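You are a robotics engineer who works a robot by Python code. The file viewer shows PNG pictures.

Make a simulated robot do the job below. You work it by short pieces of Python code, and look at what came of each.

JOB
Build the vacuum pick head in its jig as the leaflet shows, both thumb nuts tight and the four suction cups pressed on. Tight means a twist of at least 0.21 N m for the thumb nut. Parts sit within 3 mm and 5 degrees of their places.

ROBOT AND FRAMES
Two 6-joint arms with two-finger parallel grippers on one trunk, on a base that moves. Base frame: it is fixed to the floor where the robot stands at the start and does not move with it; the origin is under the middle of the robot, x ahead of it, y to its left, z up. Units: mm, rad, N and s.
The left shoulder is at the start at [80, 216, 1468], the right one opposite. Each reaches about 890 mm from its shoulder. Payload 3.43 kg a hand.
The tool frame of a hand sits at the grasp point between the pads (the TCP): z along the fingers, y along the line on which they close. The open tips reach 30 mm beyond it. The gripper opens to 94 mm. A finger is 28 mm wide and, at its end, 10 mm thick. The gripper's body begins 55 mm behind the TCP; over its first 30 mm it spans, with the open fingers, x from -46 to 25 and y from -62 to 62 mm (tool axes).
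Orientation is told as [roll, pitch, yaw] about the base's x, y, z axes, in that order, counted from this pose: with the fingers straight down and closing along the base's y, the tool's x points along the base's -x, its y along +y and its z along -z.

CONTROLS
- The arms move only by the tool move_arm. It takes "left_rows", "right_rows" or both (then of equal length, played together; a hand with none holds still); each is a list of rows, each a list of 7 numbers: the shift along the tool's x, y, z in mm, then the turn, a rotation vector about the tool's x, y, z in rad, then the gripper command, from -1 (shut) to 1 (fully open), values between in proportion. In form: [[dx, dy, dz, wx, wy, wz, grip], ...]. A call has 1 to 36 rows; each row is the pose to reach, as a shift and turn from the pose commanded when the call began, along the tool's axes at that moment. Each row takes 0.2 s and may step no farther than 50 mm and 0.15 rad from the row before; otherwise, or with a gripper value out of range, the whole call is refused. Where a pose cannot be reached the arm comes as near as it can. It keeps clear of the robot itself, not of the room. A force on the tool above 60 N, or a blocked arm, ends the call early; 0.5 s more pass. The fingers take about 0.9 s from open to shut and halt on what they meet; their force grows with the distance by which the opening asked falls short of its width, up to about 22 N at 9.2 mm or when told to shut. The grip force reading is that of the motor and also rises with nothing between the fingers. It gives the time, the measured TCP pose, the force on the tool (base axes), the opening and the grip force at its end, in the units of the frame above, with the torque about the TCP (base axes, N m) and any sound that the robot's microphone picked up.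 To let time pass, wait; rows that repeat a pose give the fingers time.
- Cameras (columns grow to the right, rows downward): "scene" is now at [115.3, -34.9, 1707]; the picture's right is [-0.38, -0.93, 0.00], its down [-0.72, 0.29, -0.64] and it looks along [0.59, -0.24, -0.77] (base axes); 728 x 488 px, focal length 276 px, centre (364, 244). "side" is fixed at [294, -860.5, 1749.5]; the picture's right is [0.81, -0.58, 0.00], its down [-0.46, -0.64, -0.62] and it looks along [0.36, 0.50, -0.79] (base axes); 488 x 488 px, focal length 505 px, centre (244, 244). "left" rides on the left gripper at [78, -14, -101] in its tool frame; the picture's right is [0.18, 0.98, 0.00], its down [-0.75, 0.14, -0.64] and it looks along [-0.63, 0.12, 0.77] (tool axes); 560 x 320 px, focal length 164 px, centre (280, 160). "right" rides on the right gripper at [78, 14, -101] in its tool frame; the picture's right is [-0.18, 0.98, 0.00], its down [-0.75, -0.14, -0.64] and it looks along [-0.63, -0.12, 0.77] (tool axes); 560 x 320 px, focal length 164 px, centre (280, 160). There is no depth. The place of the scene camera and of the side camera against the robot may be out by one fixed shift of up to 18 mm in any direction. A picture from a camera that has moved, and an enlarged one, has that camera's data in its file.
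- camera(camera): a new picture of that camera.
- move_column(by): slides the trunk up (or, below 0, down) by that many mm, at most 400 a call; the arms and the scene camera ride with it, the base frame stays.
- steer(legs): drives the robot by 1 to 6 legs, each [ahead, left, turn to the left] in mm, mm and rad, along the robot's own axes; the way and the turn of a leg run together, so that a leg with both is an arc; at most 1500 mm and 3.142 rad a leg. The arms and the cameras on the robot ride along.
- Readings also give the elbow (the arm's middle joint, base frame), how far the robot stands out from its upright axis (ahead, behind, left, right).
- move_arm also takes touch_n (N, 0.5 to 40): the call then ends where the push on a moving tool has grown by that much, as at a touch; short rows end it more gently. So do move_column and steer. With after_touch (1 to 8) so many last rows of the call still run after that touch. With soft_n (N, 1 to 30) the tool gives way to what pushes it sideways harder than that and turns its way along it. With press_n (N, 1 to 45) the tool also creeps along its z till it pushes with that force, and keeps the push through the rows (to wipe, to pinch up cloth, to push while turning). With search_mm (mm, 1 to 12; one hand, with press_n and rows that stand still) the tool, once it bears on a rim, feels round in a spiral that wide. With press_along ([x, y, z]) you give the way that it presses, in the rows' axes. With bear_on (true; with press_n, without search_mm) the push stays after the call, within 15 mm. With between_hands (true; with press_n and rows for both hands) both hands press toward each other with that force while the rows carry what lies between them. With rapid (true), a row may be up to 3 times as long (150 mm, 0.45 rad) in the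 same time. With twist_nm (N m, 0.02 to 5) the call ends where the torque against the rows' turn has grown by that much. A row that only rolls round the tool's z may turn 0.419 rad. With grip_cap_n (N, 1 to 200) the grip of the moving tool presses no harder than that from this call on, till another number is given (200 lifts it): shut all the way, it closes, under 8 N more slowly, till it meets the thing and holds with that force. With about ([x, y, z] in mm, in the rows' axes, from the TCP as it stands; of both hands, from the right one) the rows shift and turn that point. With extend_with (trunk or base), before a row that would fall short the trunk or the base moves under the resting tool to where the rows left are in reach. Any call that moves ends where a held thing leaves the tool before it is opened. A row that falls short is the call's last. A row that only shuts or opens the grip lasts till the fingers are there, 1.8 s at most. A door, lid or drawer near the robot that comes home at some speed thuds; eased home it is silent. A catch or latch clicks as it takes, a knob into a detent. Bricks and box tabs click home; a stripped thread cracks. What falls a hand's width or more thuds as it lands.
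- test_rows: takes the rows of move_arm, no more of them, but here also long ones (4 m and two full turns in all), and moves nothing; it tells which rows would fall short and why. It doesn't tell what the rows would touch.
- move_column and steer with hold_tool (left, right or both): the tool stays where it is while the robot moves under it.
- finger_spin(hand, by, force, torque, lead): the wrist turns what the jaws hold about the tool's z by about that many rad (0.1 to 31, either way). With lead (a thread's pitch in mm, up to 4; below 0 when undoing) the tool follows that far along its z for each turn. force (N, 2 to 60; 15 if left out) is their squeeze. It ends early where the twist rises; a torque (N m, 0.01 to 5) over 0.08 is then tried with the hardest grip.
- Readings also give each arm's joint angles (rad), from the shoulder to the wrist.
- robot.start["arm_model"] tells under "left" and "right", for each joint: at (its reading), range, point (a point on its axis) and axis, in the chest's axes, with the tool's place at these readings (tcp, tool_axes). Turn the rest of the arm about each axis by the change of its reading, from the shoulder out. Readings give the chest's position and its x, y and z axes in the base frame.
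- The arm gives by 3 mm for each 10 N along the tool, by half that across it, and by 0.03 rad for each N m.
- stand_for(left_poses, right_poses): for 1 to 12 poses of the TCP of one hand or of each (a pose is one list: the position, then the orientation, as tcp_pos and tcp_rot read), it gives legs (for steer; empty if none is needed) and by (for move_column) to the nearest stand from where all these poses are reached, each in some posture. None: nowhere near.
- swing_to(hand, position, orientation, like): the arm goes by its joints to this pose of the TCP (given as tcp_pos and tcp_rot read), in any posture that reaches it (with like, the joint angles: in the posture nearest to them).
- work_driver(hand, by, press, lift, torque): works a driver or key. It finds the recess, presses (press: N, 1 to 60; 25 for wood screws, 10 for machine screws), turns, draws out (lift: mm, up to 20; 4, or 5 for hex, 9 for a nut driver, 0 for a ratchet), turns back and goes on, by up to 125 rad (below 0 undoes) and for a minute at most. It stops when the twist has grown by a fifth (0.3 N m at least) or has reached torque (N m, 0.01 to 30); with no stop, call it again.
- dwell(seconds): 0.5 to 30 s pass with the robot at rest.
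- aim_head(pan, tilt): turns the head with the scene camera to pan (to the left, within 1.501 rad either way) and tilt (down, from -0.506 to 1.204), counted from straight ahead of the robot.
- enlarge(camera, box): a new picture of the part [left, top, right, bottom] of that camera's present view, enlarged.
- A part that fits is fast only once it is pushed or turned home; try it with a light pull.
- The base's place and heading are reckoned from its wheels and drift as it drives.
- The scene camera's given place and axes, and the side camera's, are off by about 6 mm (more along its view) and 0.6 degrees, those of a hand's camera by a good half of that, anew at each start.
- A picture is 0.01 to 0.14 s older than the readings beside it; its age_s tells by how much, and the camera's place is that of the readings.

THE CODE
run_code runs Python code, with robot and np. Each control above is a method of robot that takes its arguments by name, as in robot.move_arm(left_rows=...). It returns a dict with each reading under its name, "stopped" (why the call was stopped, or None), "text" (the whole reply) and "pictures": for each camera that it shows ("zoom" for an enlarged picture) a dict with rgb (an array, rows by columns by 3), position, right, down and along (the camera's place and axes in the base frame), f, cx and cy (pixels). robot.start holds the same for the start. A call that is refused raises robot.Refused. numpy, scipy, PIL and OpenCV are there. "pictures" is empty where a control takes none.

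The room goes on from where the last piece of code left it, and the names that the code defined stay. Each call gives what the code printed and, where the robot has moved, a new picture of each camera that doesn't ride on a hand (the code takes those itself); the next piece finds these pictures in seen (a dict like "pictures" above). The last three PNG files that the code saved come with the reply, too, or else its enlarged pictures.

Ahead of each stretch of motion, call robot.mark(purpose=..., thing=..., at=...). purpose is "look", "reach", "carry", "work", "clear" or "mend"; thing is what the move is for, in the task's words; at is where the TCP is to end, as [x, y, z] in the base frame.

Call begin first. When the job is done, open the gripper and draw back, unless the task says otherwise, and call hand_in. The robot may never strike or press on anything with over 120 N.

Request:
begin()

```text
The code runs in /workdir/runs/start0.
time: 0.0
left_tcp_pos: [529.4, -48.5, 1071.5]
left_tcp_rot: [-0.001, -0.001, 0.001]
left_wrist_force: [-0.1, -0.8, 0.0]
left_torque: [0.0, 0.02, 0.02]
left_grip_width: 94.1
left_gripper_force: 0.1
left_joint angles: [-0.532, 0.539, 0.0, 1.468, 0.0, -2.007, 0.532]
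left_elbow: [266.9, 104.3, 1178.1]
right_tcp_pos: [340.4, -498.0, 999.6]
right_tcp_rot: [0.0, 0.0, -0.002]
right_wrist_force: [-0.4, 0.3, 0.3]
right_torque: [-0.03, -0.02, 0.03]
right_grip_width: 94.0
right_gripper_force: 0.2
right_joint angles: [0.827, 0.115, 0.0, 1.868, 0.0, -1.981, -0.827]
right_elbow: [133.7, -273.8, 1110.1]
trunk travel left (down, up): [-799.0, 41.0]
robot x, y, heading: [3.0, 0.4, 0.001]
stands out: [583.0, 333.0, 311.0, 560.0]
chest position: [0.3, 0.0, 1467.7]
chest axes: [[1.0, 0.0, -0.0002], [0.0, 1.0, 0.0001], [0.0002, -0.0001, 1.0]]
head pan, tilt: [-0.387, 0.881]
at 0 s; pictures: scene, side
```

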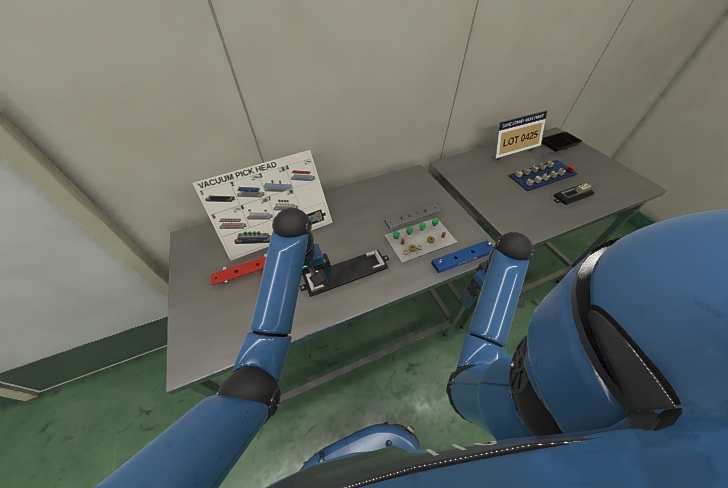

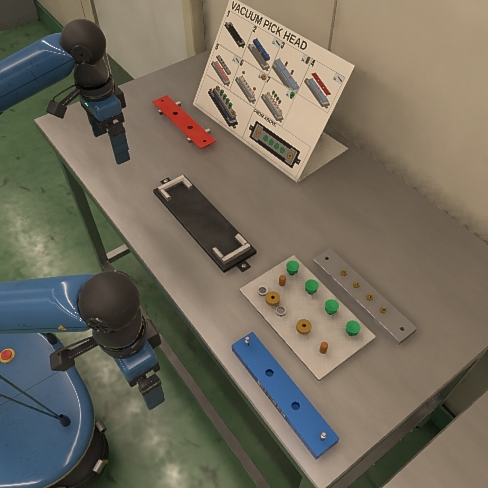

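```python
from PIL import Image
import json
def save(p,name,scale=1):
    im=Image.fromarray(np.asarray(p['rgb']).astype(np.uint8))
    if scale!=1: im=im.resize((int(im.width*scale),int(im.height*scale)),Image.LANCZOS)
    im.save(name)
def zoom(cam,box,name,scale=1):
    r=robot.enlarge(camera=cam,box=box)
    p=r['pictures']['zoom']; save(p,name,scale); return p
print(robot.start.keys())
print(robot.start['arm_model'])
p=zoom('side',[185,0,365,180],'a.png'); print(p['rgb'].shape,{k:v for k,v in p.items() if k!='rgb'})
p=zoom('scene',[185,140,345,270],'b.png'); print(p['rgb'].shape)
```

```text
dict_keys(['stopped', 'text', 'time', 'left_tcp_pos', 'left_tcp_rot', 'left_wrist_force', 'left_torque', 'left_grip_width', 'left_gripper_force', 'left_joint angles', 'left_elbow', 'right_tcp_pos', 'right_tcp_rot', 'right_wrist_force', 'right_torque', 'right_grip_width', 'right_gripper_force', 'right_joint angles', 'right_elbow', 'trunk travel left (down, up)', 'robot x, y, heading', 'stands out', 'chest position', 'chest axes', 'head pan, tilt', 'pictures', 'arm_model'])
{'left': {'at': [-0.53215, 0.53983, 0.0, 1.46765, 0.0, -2.00748, 0.53215], 'range': [[-1.8675, 1.8675], [-1.15192, 2.16421], [0.0, 0.0], [0.03491, 2.56563], [-2.86234, 2.86234], [-2.00713, 2.00713], [-3.00197, 3.00197]], 'point': [[79.7, 215.8, 102.1], [79.7, 215.8, 0.2], [127.9, 187.4, -93.1], [267.7, 105.1, -291.6], [360.5, 50.5, -282.1], [529.1, -48.8, -190.7], [529.1, -48.8, -260.7]], 'axis': [[-0.0002, 0.0001, 1.0], [-0.5074, -0.8617, 0.0], [0.0, 0.0, 0.0], [-0.5074, -0.8617, 0.0], [-0.7807, 0.4597, -0.4232], [-0.5074, -0.8617, -0.0001], [-0.0003, 0.0001, 1.0]], 'slides': [False, False, False, False, False, False, False], 'tcp': [529.1, -48.8, -395.7], 'tool_axes': [[-1.0, 0.0, -0.0003], [0.0, 1.0, -0.0001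], [0.0003, -0.0001, -1.0]]}, 'right': {'at': [0.82711, 0.11449, 0.0, 1.86663, -0.00017, -1.98112, -0.82711], 'range': [[-1.8675, 1.8675], [-1.15192, 2.16421], [0.0, 0.0], [0.03491, 2.56563], [-2.86234, 2.86234], [-2.00713, 2.00713], [-3.00197, 3.00197]], 'point': [[79.7, -215.4, 102.1], [79.7, -215.5, 0.3], [88.1, -224.6, -107.8], [132.7, -273.0, -355.6], [205.8, -352.5, -348.9], [339.8, -498.2, -262.8], [339.8, -498.2, -332.8]], 'axis': [[0.0002, -0.0001, -1.0], [-0.736, -0.677, -0.0001], [0.0, 0.0, 0.0], [-0.736, -0.677, -0.0001], [0.6207, -0.6749, 0.3992], [-0.736, -0.6769, 0.0], [0.0001, -0.0002, -1.0]], 'slides': [False, False, False, False, False, False, False], 'tcp': [339.8, -498.3, -467.8], 'tool_axes': [[-1.0, 0.0, -0.0001], [0.0, 1.0, -0.0002], [0.0001, -0.0002, -1.0]]}}
(488, 488, 3) {'position': array([ 294. , -860.5, 1749.5]), 'right': array([ 0.8144, -0.5803,  0.    ]), 'down': array([-0.4566, -0.6409, -0.6171]), 'along': array([ 0.3581,  0.5026, -0.7869]), 'f': 1369.9, 'cx': 160.0, 'cy': 661.5, 'age_s': 0.096}
(488, 728, 3)
at 0 s; pictures: a.png, b.png
```

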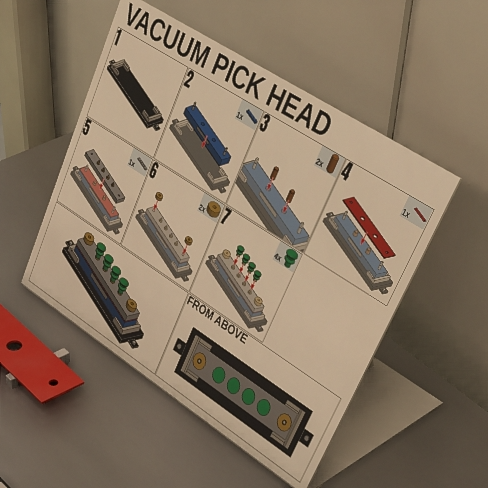

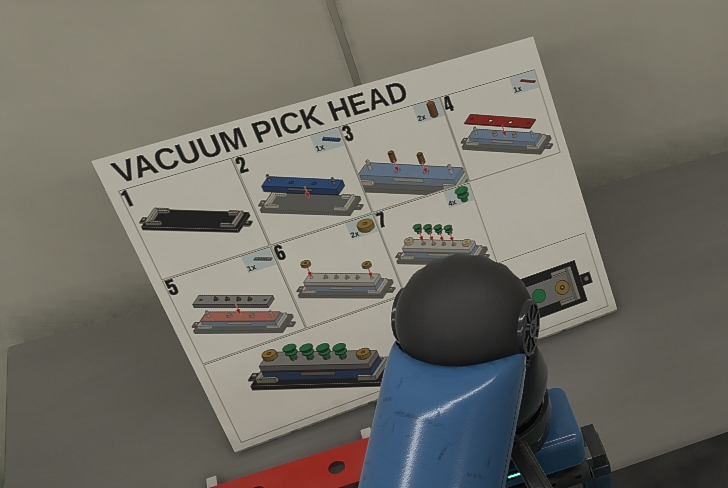

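```python
p=zoom('scene',[232,160,292,200],'a.png',1.5)
p=zoom('scene',[270,152,330,192],'b.png',1.5)
p=zoom('scene',[208,195,283,245],'c.png',1.5)
```

```text
at 0 s; pictures: a.png, b.png, c.png
```

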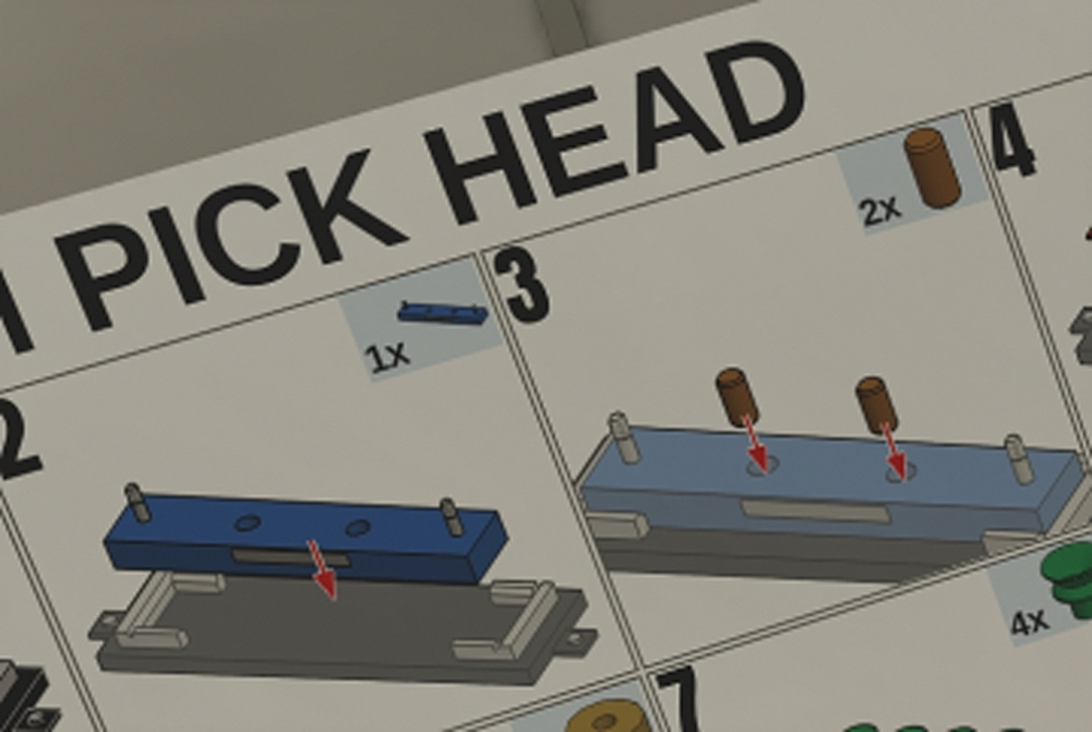

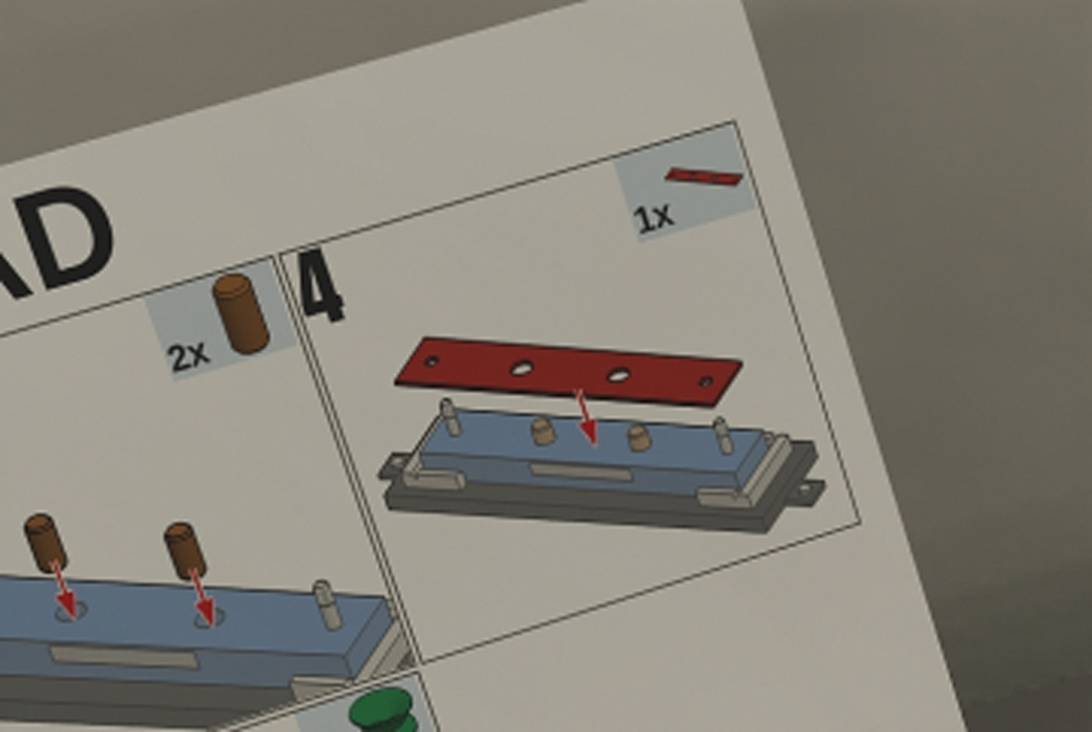

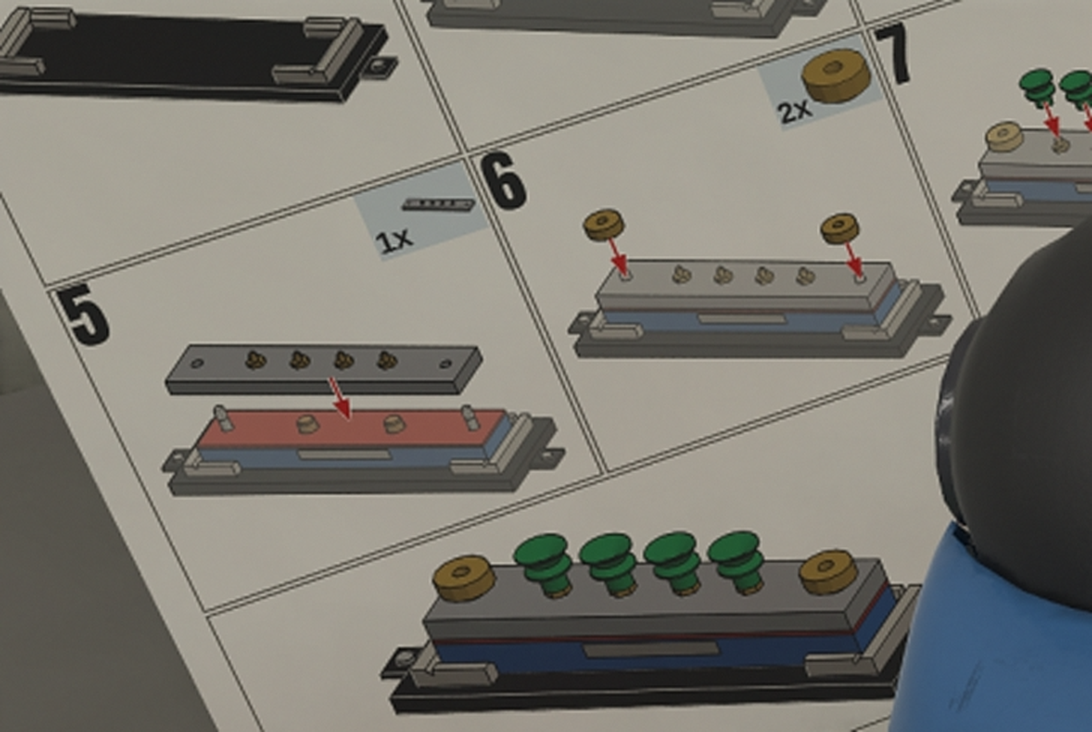

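```python
p=zoom('side',[240,20,320,100],'a.png',2)
p=zoom('side',[275,45,355,125],'b.png',2)
p=zoom('side',[195,40,285,130],'c.png',2)
```

```text
at 0 s; pictures: a.png, b.png, c.png
```

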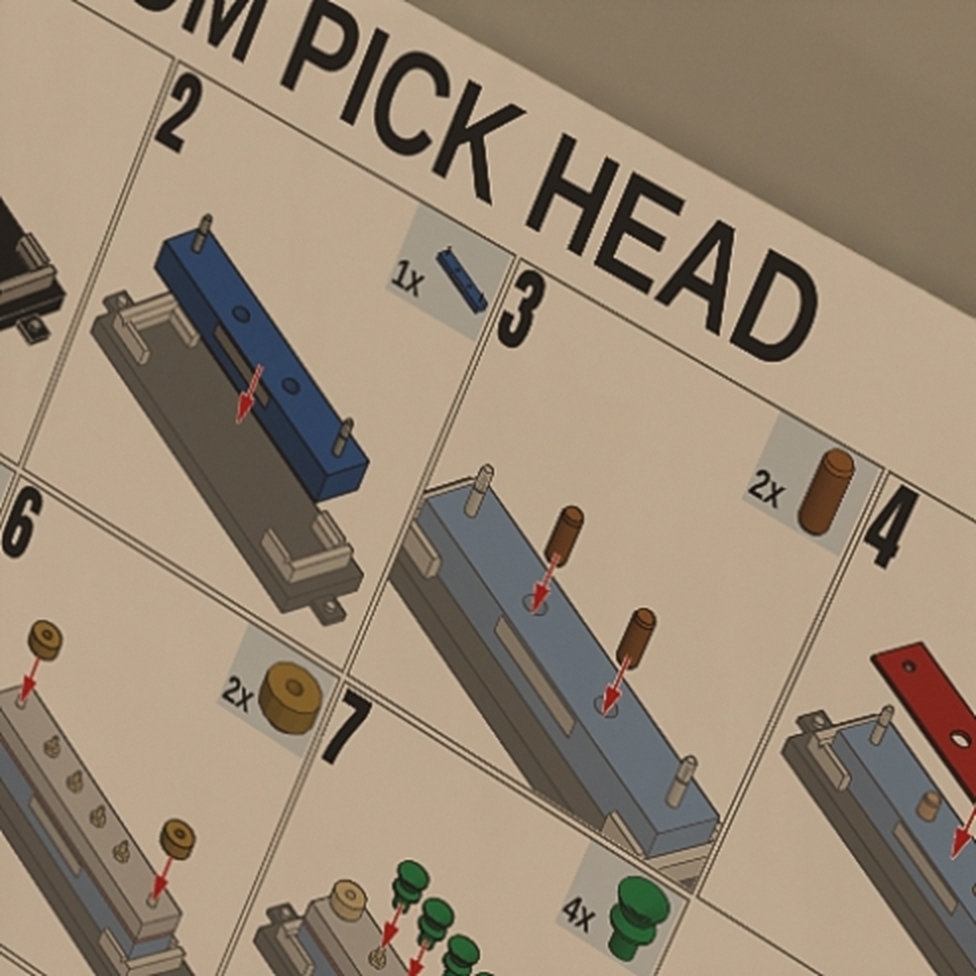

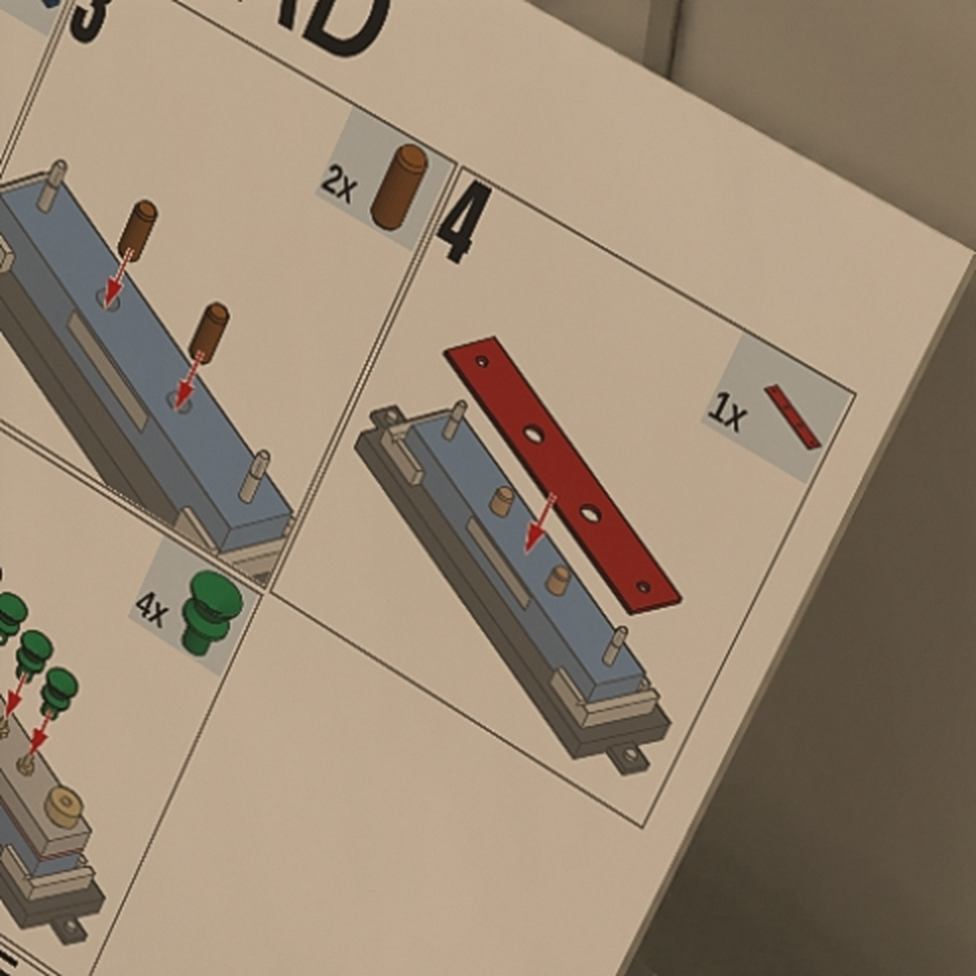

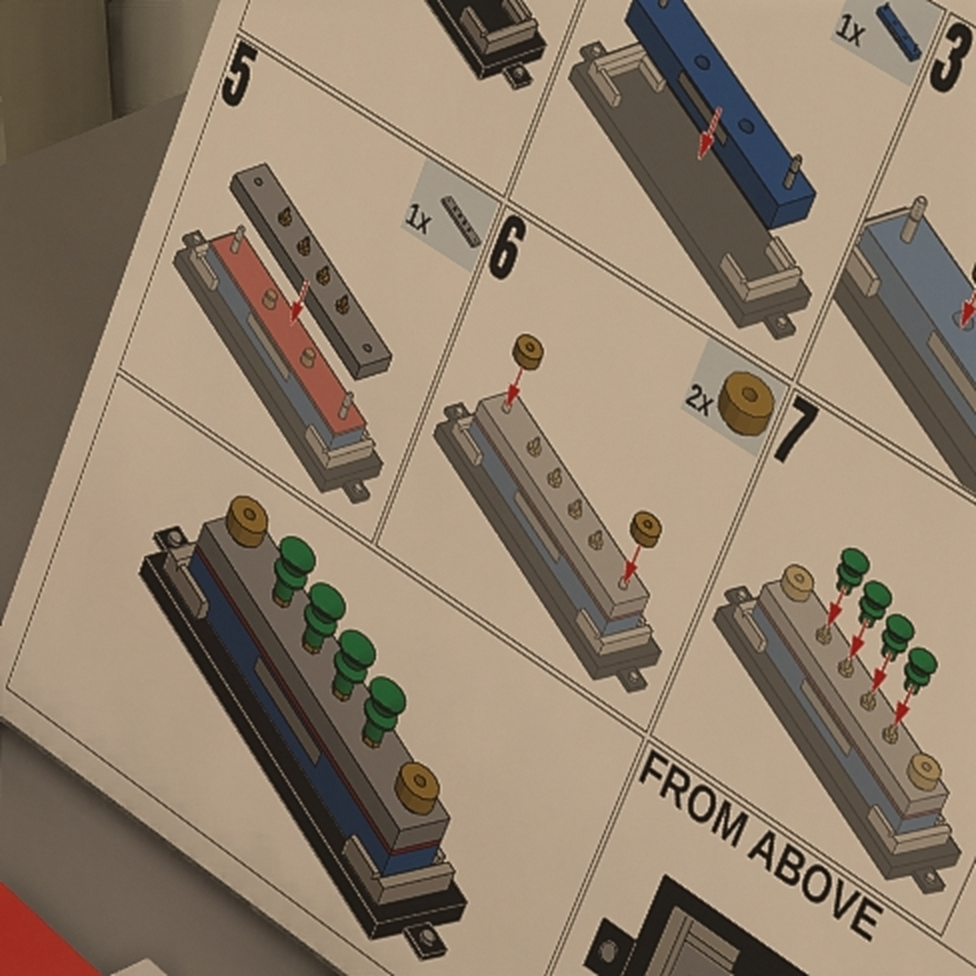

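```python
p=zoom('side',[230,240,380,390],'a.png',2)
p=zoom('side',[220,325,360,465],'b.png',2)
p=zoom('side',[145,165,265,285],'c.png',2)
```

```text
at 0 s; pictures: a.png, b.png, c.png
```

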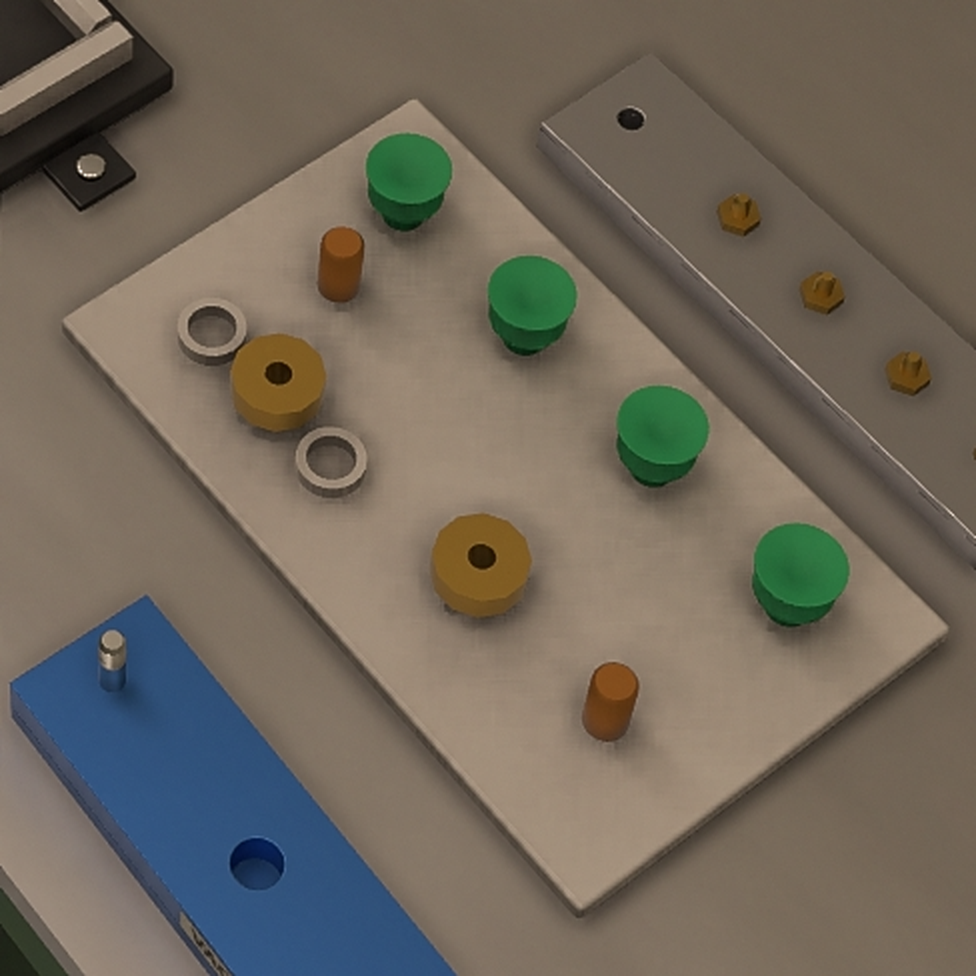

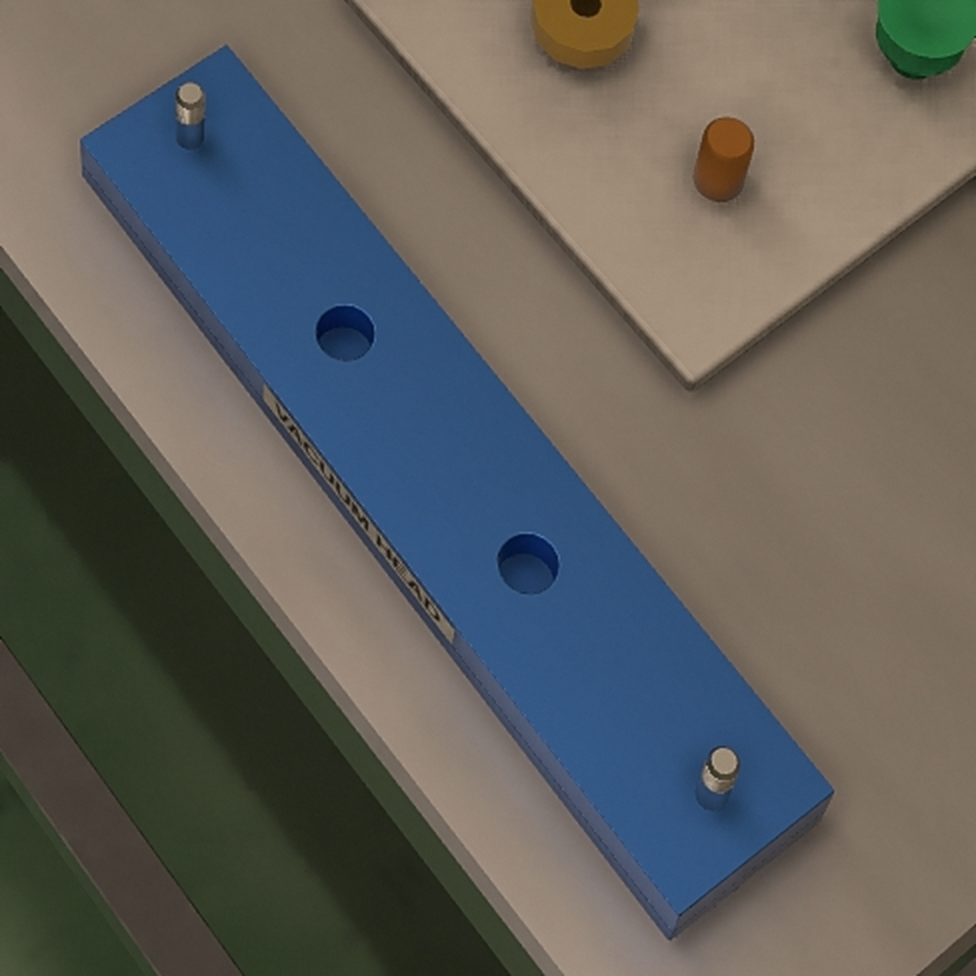

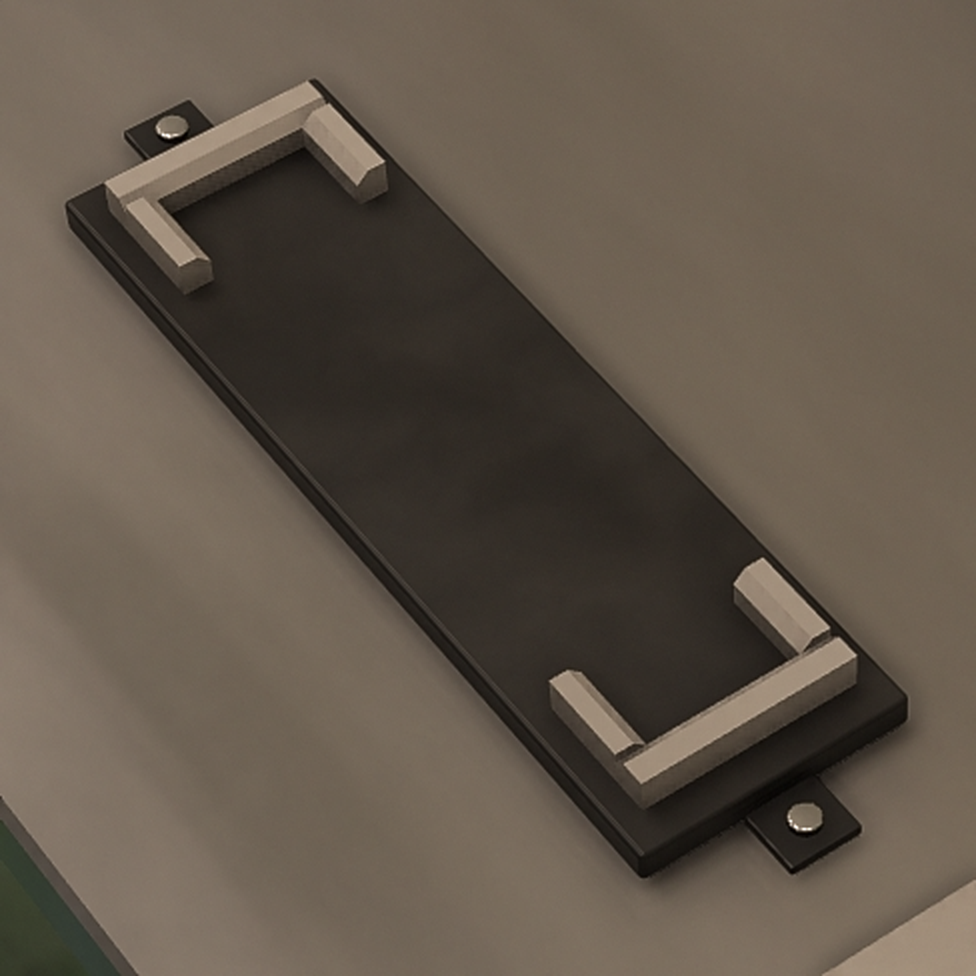

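```python
p=zoom('side',[140,80,230,170],'a.png',2)
p=zoom('side',[305,240,425,360],'b.png',2)
l=robot.camera(camera='left')['pictures']['left']; r=robot.camera(camera='right')['pictures']['right']
Image.fromarray(np.vstack([l['rgb'],r['rgb']])).resize((1120,1280),Image.LANCZOS).save('c.png')
print({k:v for k,v in l.items() if k!='rgb'});print({k:v for k,v in r.items() if k!='rgb'})
for c in ['scene','side']: print({k:v for k,v in robot.start['pictures'][c].items() if k!='rgb'})
```

```text
{'position': array([ 450.6,  -63.8, 1172.7]), 'right': array([-1.834e-01,  9.830e-01, -3.000e-04]), 'down': array([0.7537, 0.1409, 0.642 ]), 'along': array([ 0.6311,  0.1175, -0.7667]), 'f': 164.3, 'cx': 280.0, 'cy': 160.0, 'age_s': 0.093}
{'position': array([ 263.4, -484.5, 1101.2]), 'right': array([ 0.1844,  0.9828, -0.0012]), 'down': array([ 0.7544, -0.1407,  0.6412]), 'along': array([ 0.63  , -0.1192, -0.7674]), 'f': 164.3, 'cx': 280.0, 'cy': 160.0, 'age_s': 0.082}
{'position': array([ 115.3,  -34.9, 1707. ]), 'right': array([-0.3778, -0.9259,  0.    ]), 'down': array([-0.7151,  0.2918, -0.6353]), 'along': array([ 0.5882, -0.24  , -0.7723]), 'f': 275.5, 'cx': 364.0, 'cy': 244.0, 'age_s': 0.096}
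{'position': array([ 294. , -860.5, 1749.5]), 'right': array([ 0.8144, -0.5803,  0.    ]), 'down': array([-0.4566, -0.6409, -0.6171]), 'along': array([ 0.3581,  0.5026, -0.7869]), 'f': 505.3, 'cx': 244.0, 'cy': 244.0, 'age_s': 0.096}
at 0 s; pictures: a.png, b.png, c.png
```

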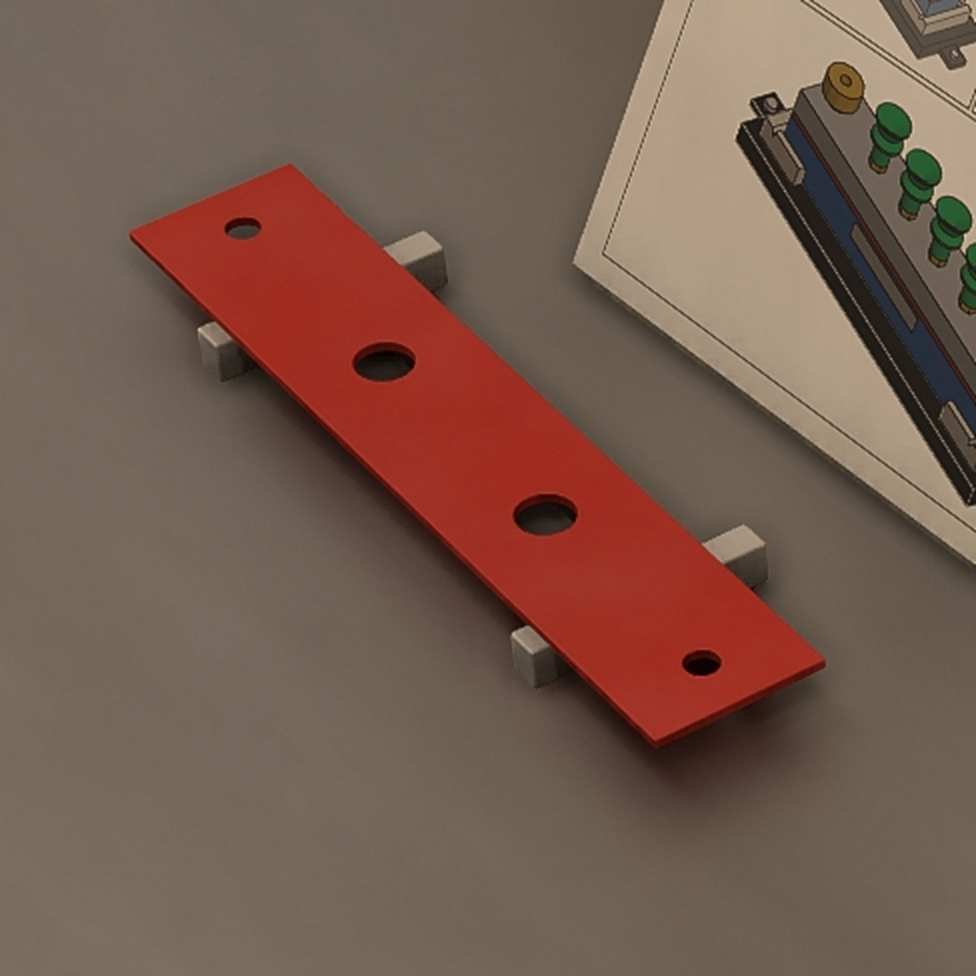

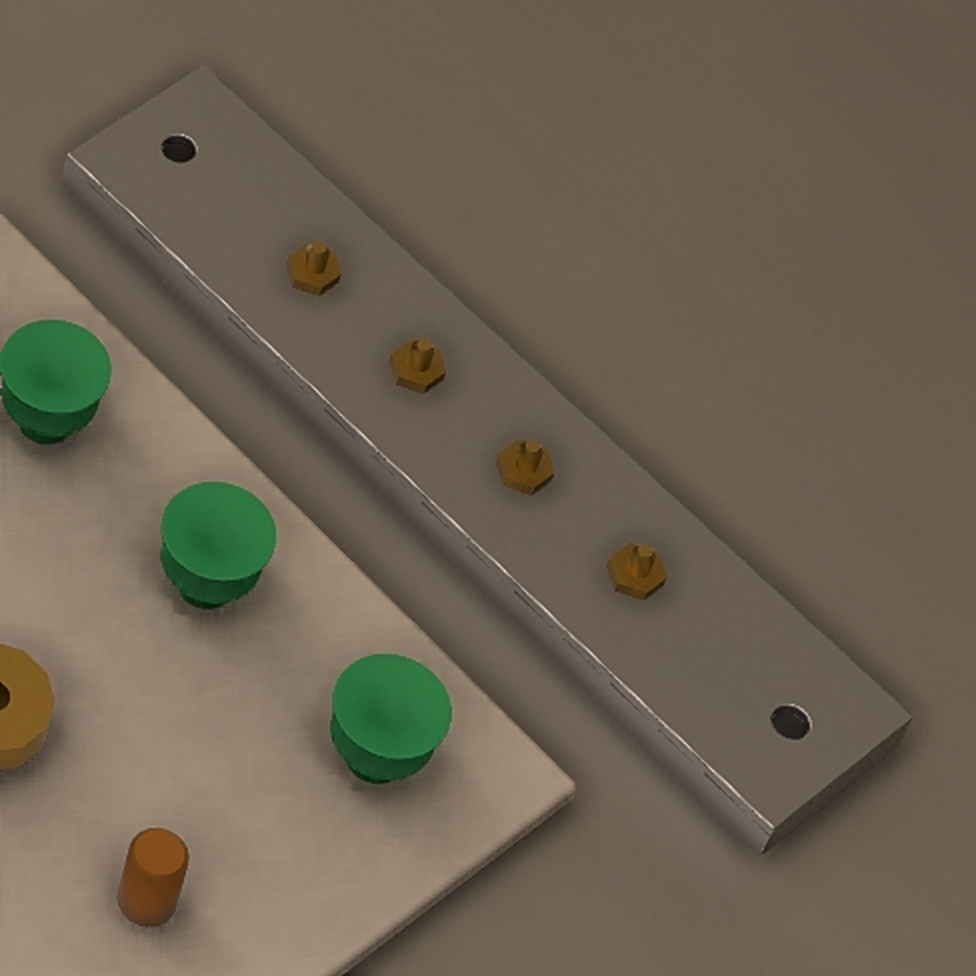

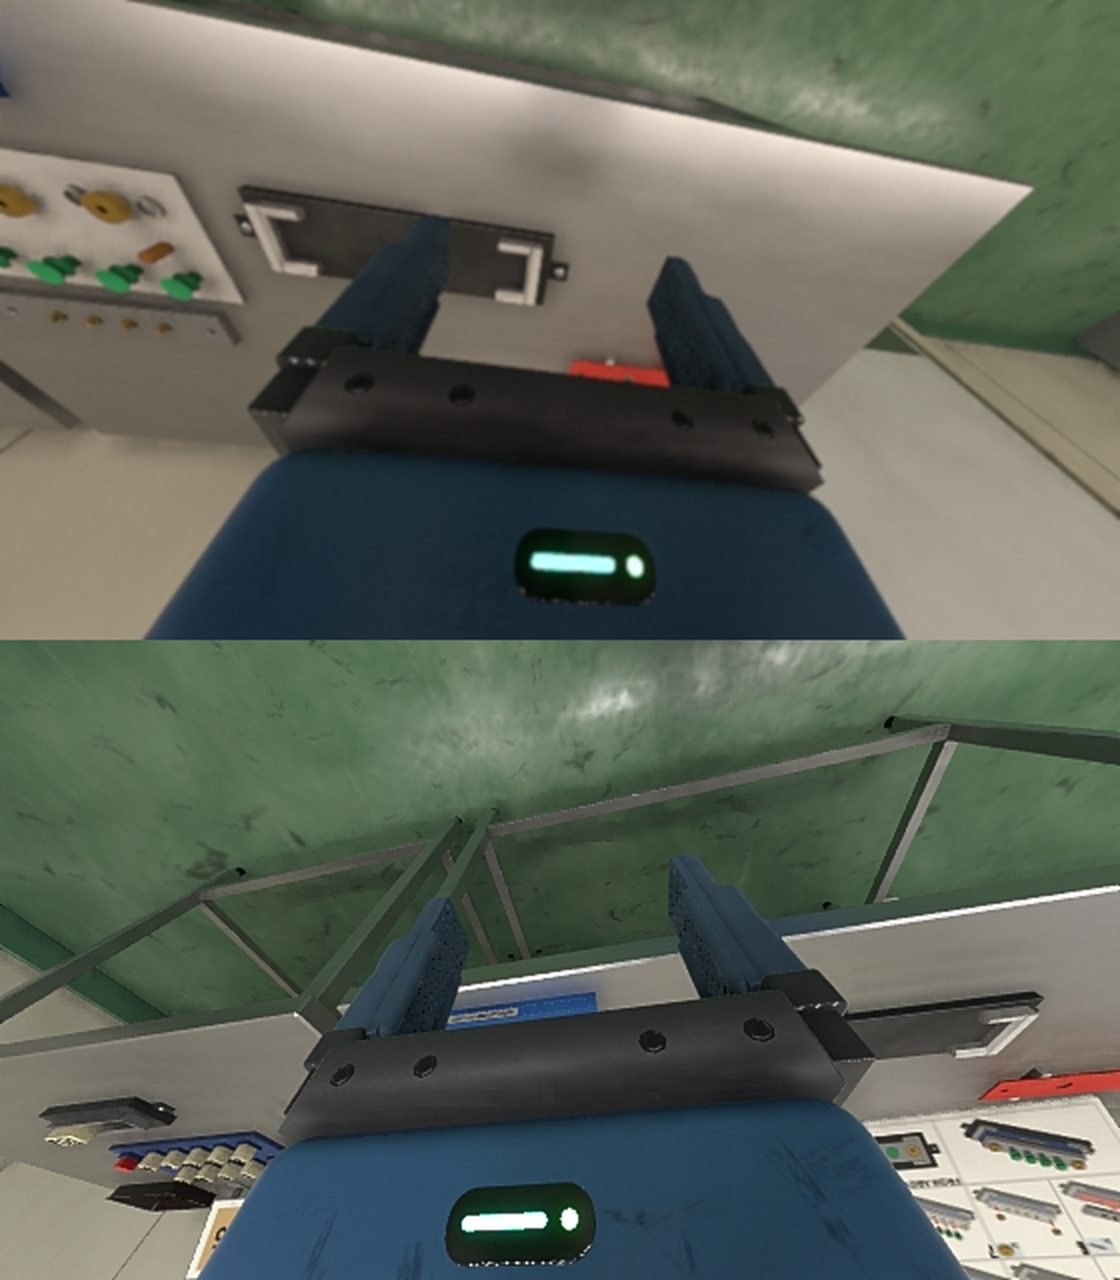

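```python
p=zoom('scene',[378,195,498,275],'a.png',1.6)
p=zoom('scene',[285,230,405,310],'b.png',1.6)
p=zoom('scene',[480,105,630,205],'c.png',1.6)
```

```text
at 0 s; pictures: a.png, b.png, c.png
```

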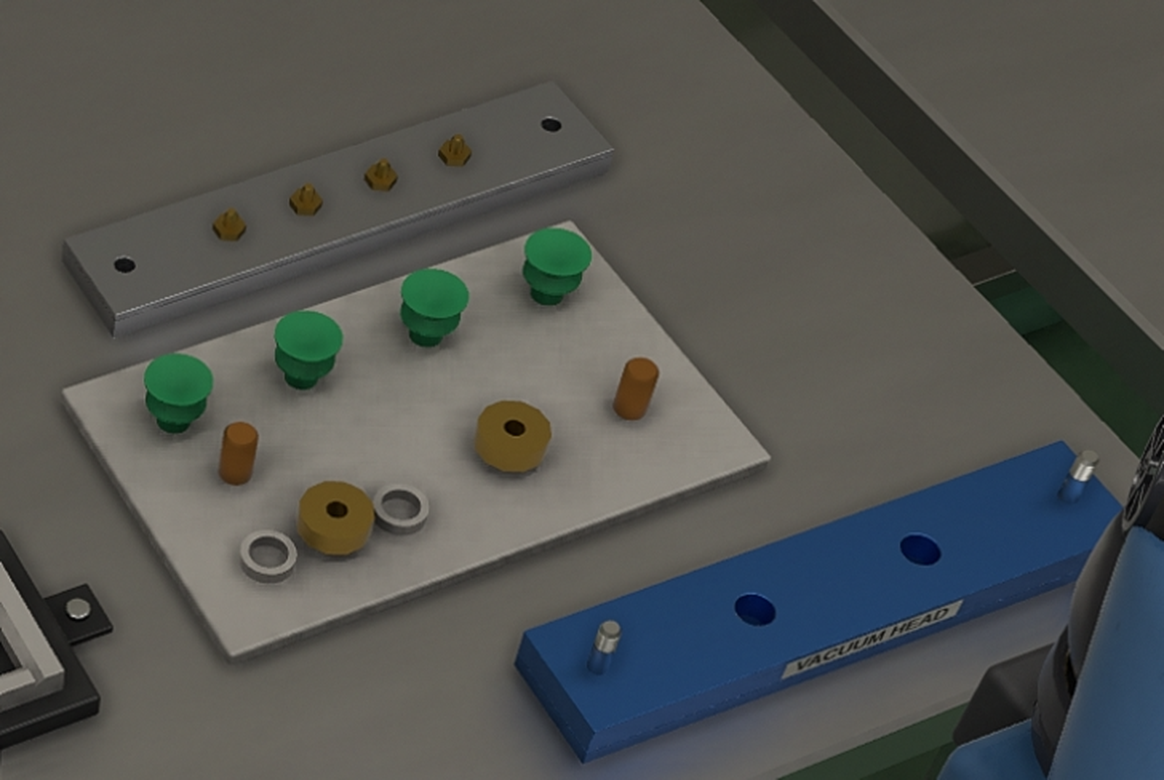

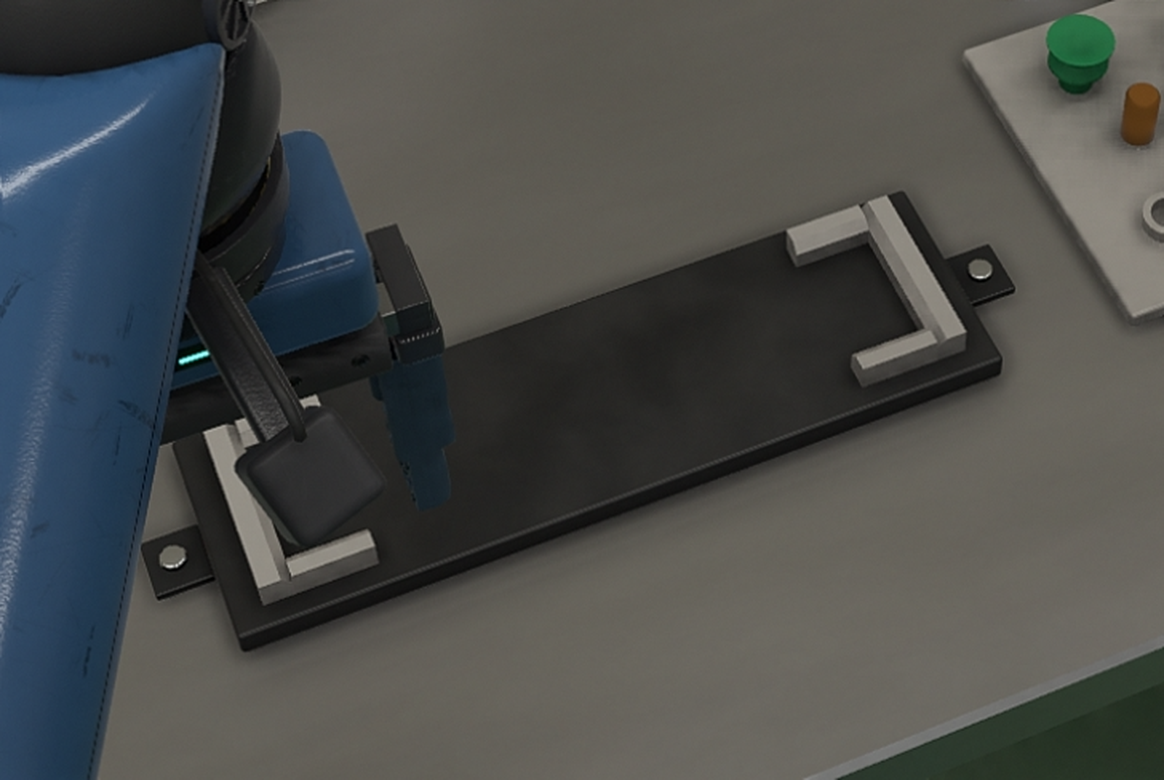

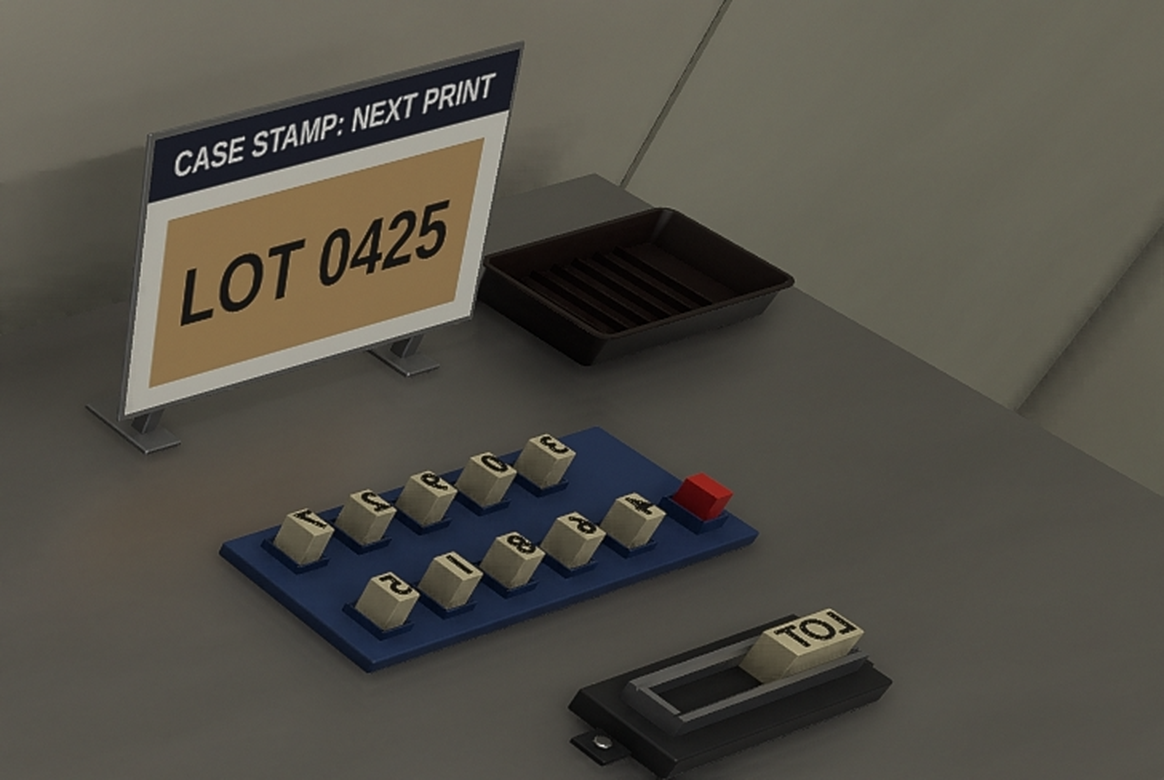

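```python
P={}
def Z(key,cam,box,scale=1,name=None):
    r=robot.enlarge(camera=cam,box=box); p=dict(r['pictures']['zoom']); p['scale']=scale; p['cam']=cam; p['box']=box
    p['read']={k:v for k,v in r.items() if k not in('pictures','text')}
    P[key]=p
    if name: save(p,name,scale)
    return p
Z('sm','side',[230,240,380,390],2);Z('sb','side',[220,325,360,465],2);Z('sj','side',[145,165,265,285],2);Z('sg','side',[140,80,230,170],2);Z('sp','side',[305,240,425,360],2)
Z('cm','scene',[378,195,498,275],1.6);Z('cj','scene',[285,230,405,310],1.6)
def nrm(key,u,v):
    p=P[key]; h,w=p['rgb'].shape[:2]; sx=int(w*p['scale'])/w; sy=int(h*p['scale'])/h
    return np.array([(u/sx-p['cx'])/p['f'],(v/sy-p['cy'])/p['f']])
def ray0(key,u,v):
    p=P[key]; a,b=nrm(key,u,v); d=p['along']+a*p['right']+b*p['down']; return np.array(p['position']),d/np.linalg.norm(d)
def tri(rays):
    A=np.zeros((3,3));b=np.zeros(3)
    for o,d in rays:
        M=np.eye(3)-np.outer(d,d);A+=M;b+=M@o
    x=np.linalg.solve(A,b); return x,[float(np.linalg.norm(np.cross(x-o,d))) for o,d in rays]
np.set_printoptions(precision=2,suppress=True,linewidth=160)
OBS={
'boltR':[('sj',805,817),('cj',980,269)],
'boltL':[('sj',172,127),('cj',173,556)],
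'nutA':[('sm',278.5,373),('cm',337,509.5)],
'nutB':[('sm',482,556),('cm',514.5,428)],
'filA':[('sm',343,244),('cm',240,433)],
'filB':[('sm',615,682),('cm',641,369)],
'cup1':[('sm',409,168),('cm',179,379)],
'cup2':[('sm',532,294),('cm',309,335)],
'cup3':[('sm',663,425),('cm',435,293)],
'cup4':[('sm',801,566),('cm',558,252)],
'plH1':[('sp',179.5,148),('cm',124.5,264.5)],
'plH2':[('sp',791,721),('cm',551,124.5)],
'bH1':[('sb',345.5,332.5),('cm',755.5,609)],
'bH2':[('sb',528,563),('cm',920.5,549.5)],
'bS1':[('sb',190,95),('cm',609.5,630)],
'bS2':[('sb',723,762),('cm',1087.5,459)],
'bC1':[('sb',228,45),('cm',525,634)],
'bC2':[('sb',81,141),('cm',594,733)],
'bC3':[('sb',833,791),('cm',1062,441)],
'barb1':[('sp',319,248),('cm',231,213)],
'barb4':[('sp',645,551),('cm',458,138)],
}
for k,o in OBS.items():
    x,e=tri([ray0(*a) for a in o]); print(k,x,np.array(e))
print(P['sm']['read'].keys())
Z('cg','scene',[200,240,290,300],1.6,'a.png')
Z('l0a','left',[0,60,160,180],2,'b.png')
Z('l0b','left',[110,70,300,180],2,'c.png')
```

```text
boltR [ 659.79 -346.8   870.79] [0.22 0.22]
boltL [654.73 -24.16 867.22] [0.21 0.21]
nutA [ 653.57 -454.74  888.87] [0.36 0.36]
nutB [ 663.19 -540.46  890.03] [0.55 0.55]
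filA [ 695.59 -432.99  898.28] [0.29 0.29]
filB [ 663.64 -597.42  900.83] [0.37 0.37]
cup1 [ 729.95 -422.86  899.36] [0.04 0.04]
cup2 [ 730.65 -482.44  900.08] [0.23 0.23]
cup3 [ 731.58 -541.57  900.81] [0.03 0.03]
cup4 [ 732.2  -600.79  901.46] [0. 0.]
plH1 [ 812.11 -439.75  880.17] [0.12 0.12]
plH2 [ 816.06 -652.83  883.29] [0.12 0.12]
bH1 [ 550.72 -578.43  889.59] [1.03 1.03]
bH2 [ 550.39 -653.2   890.78] [1.19 1.19]
bS1 [ 551.27 -508.82  911.09] [0.83 0.83]
bS2 [ 550.3  -721.86  914.66] [1.34 1.34]
bC1 [ 575.54 -492.56  886.88] [1.33 1.33]
bC2 [ 526.74 -492.69  886.52] [1.04 1.04]
bC3 [ 574.25 -738.32  891.79] [1.28 1.28]
barb1 [ 813.07 -489.92  891.6 ] [0.03 0.03]
barb4 [ 815.17 -602.59  893.65] [0.06 0.06]
dict_keys(['stopped', '3.25 times; it has an f, cx and cy of its own'])
at 0 s; pictures: a.png, b.png, c.png
```

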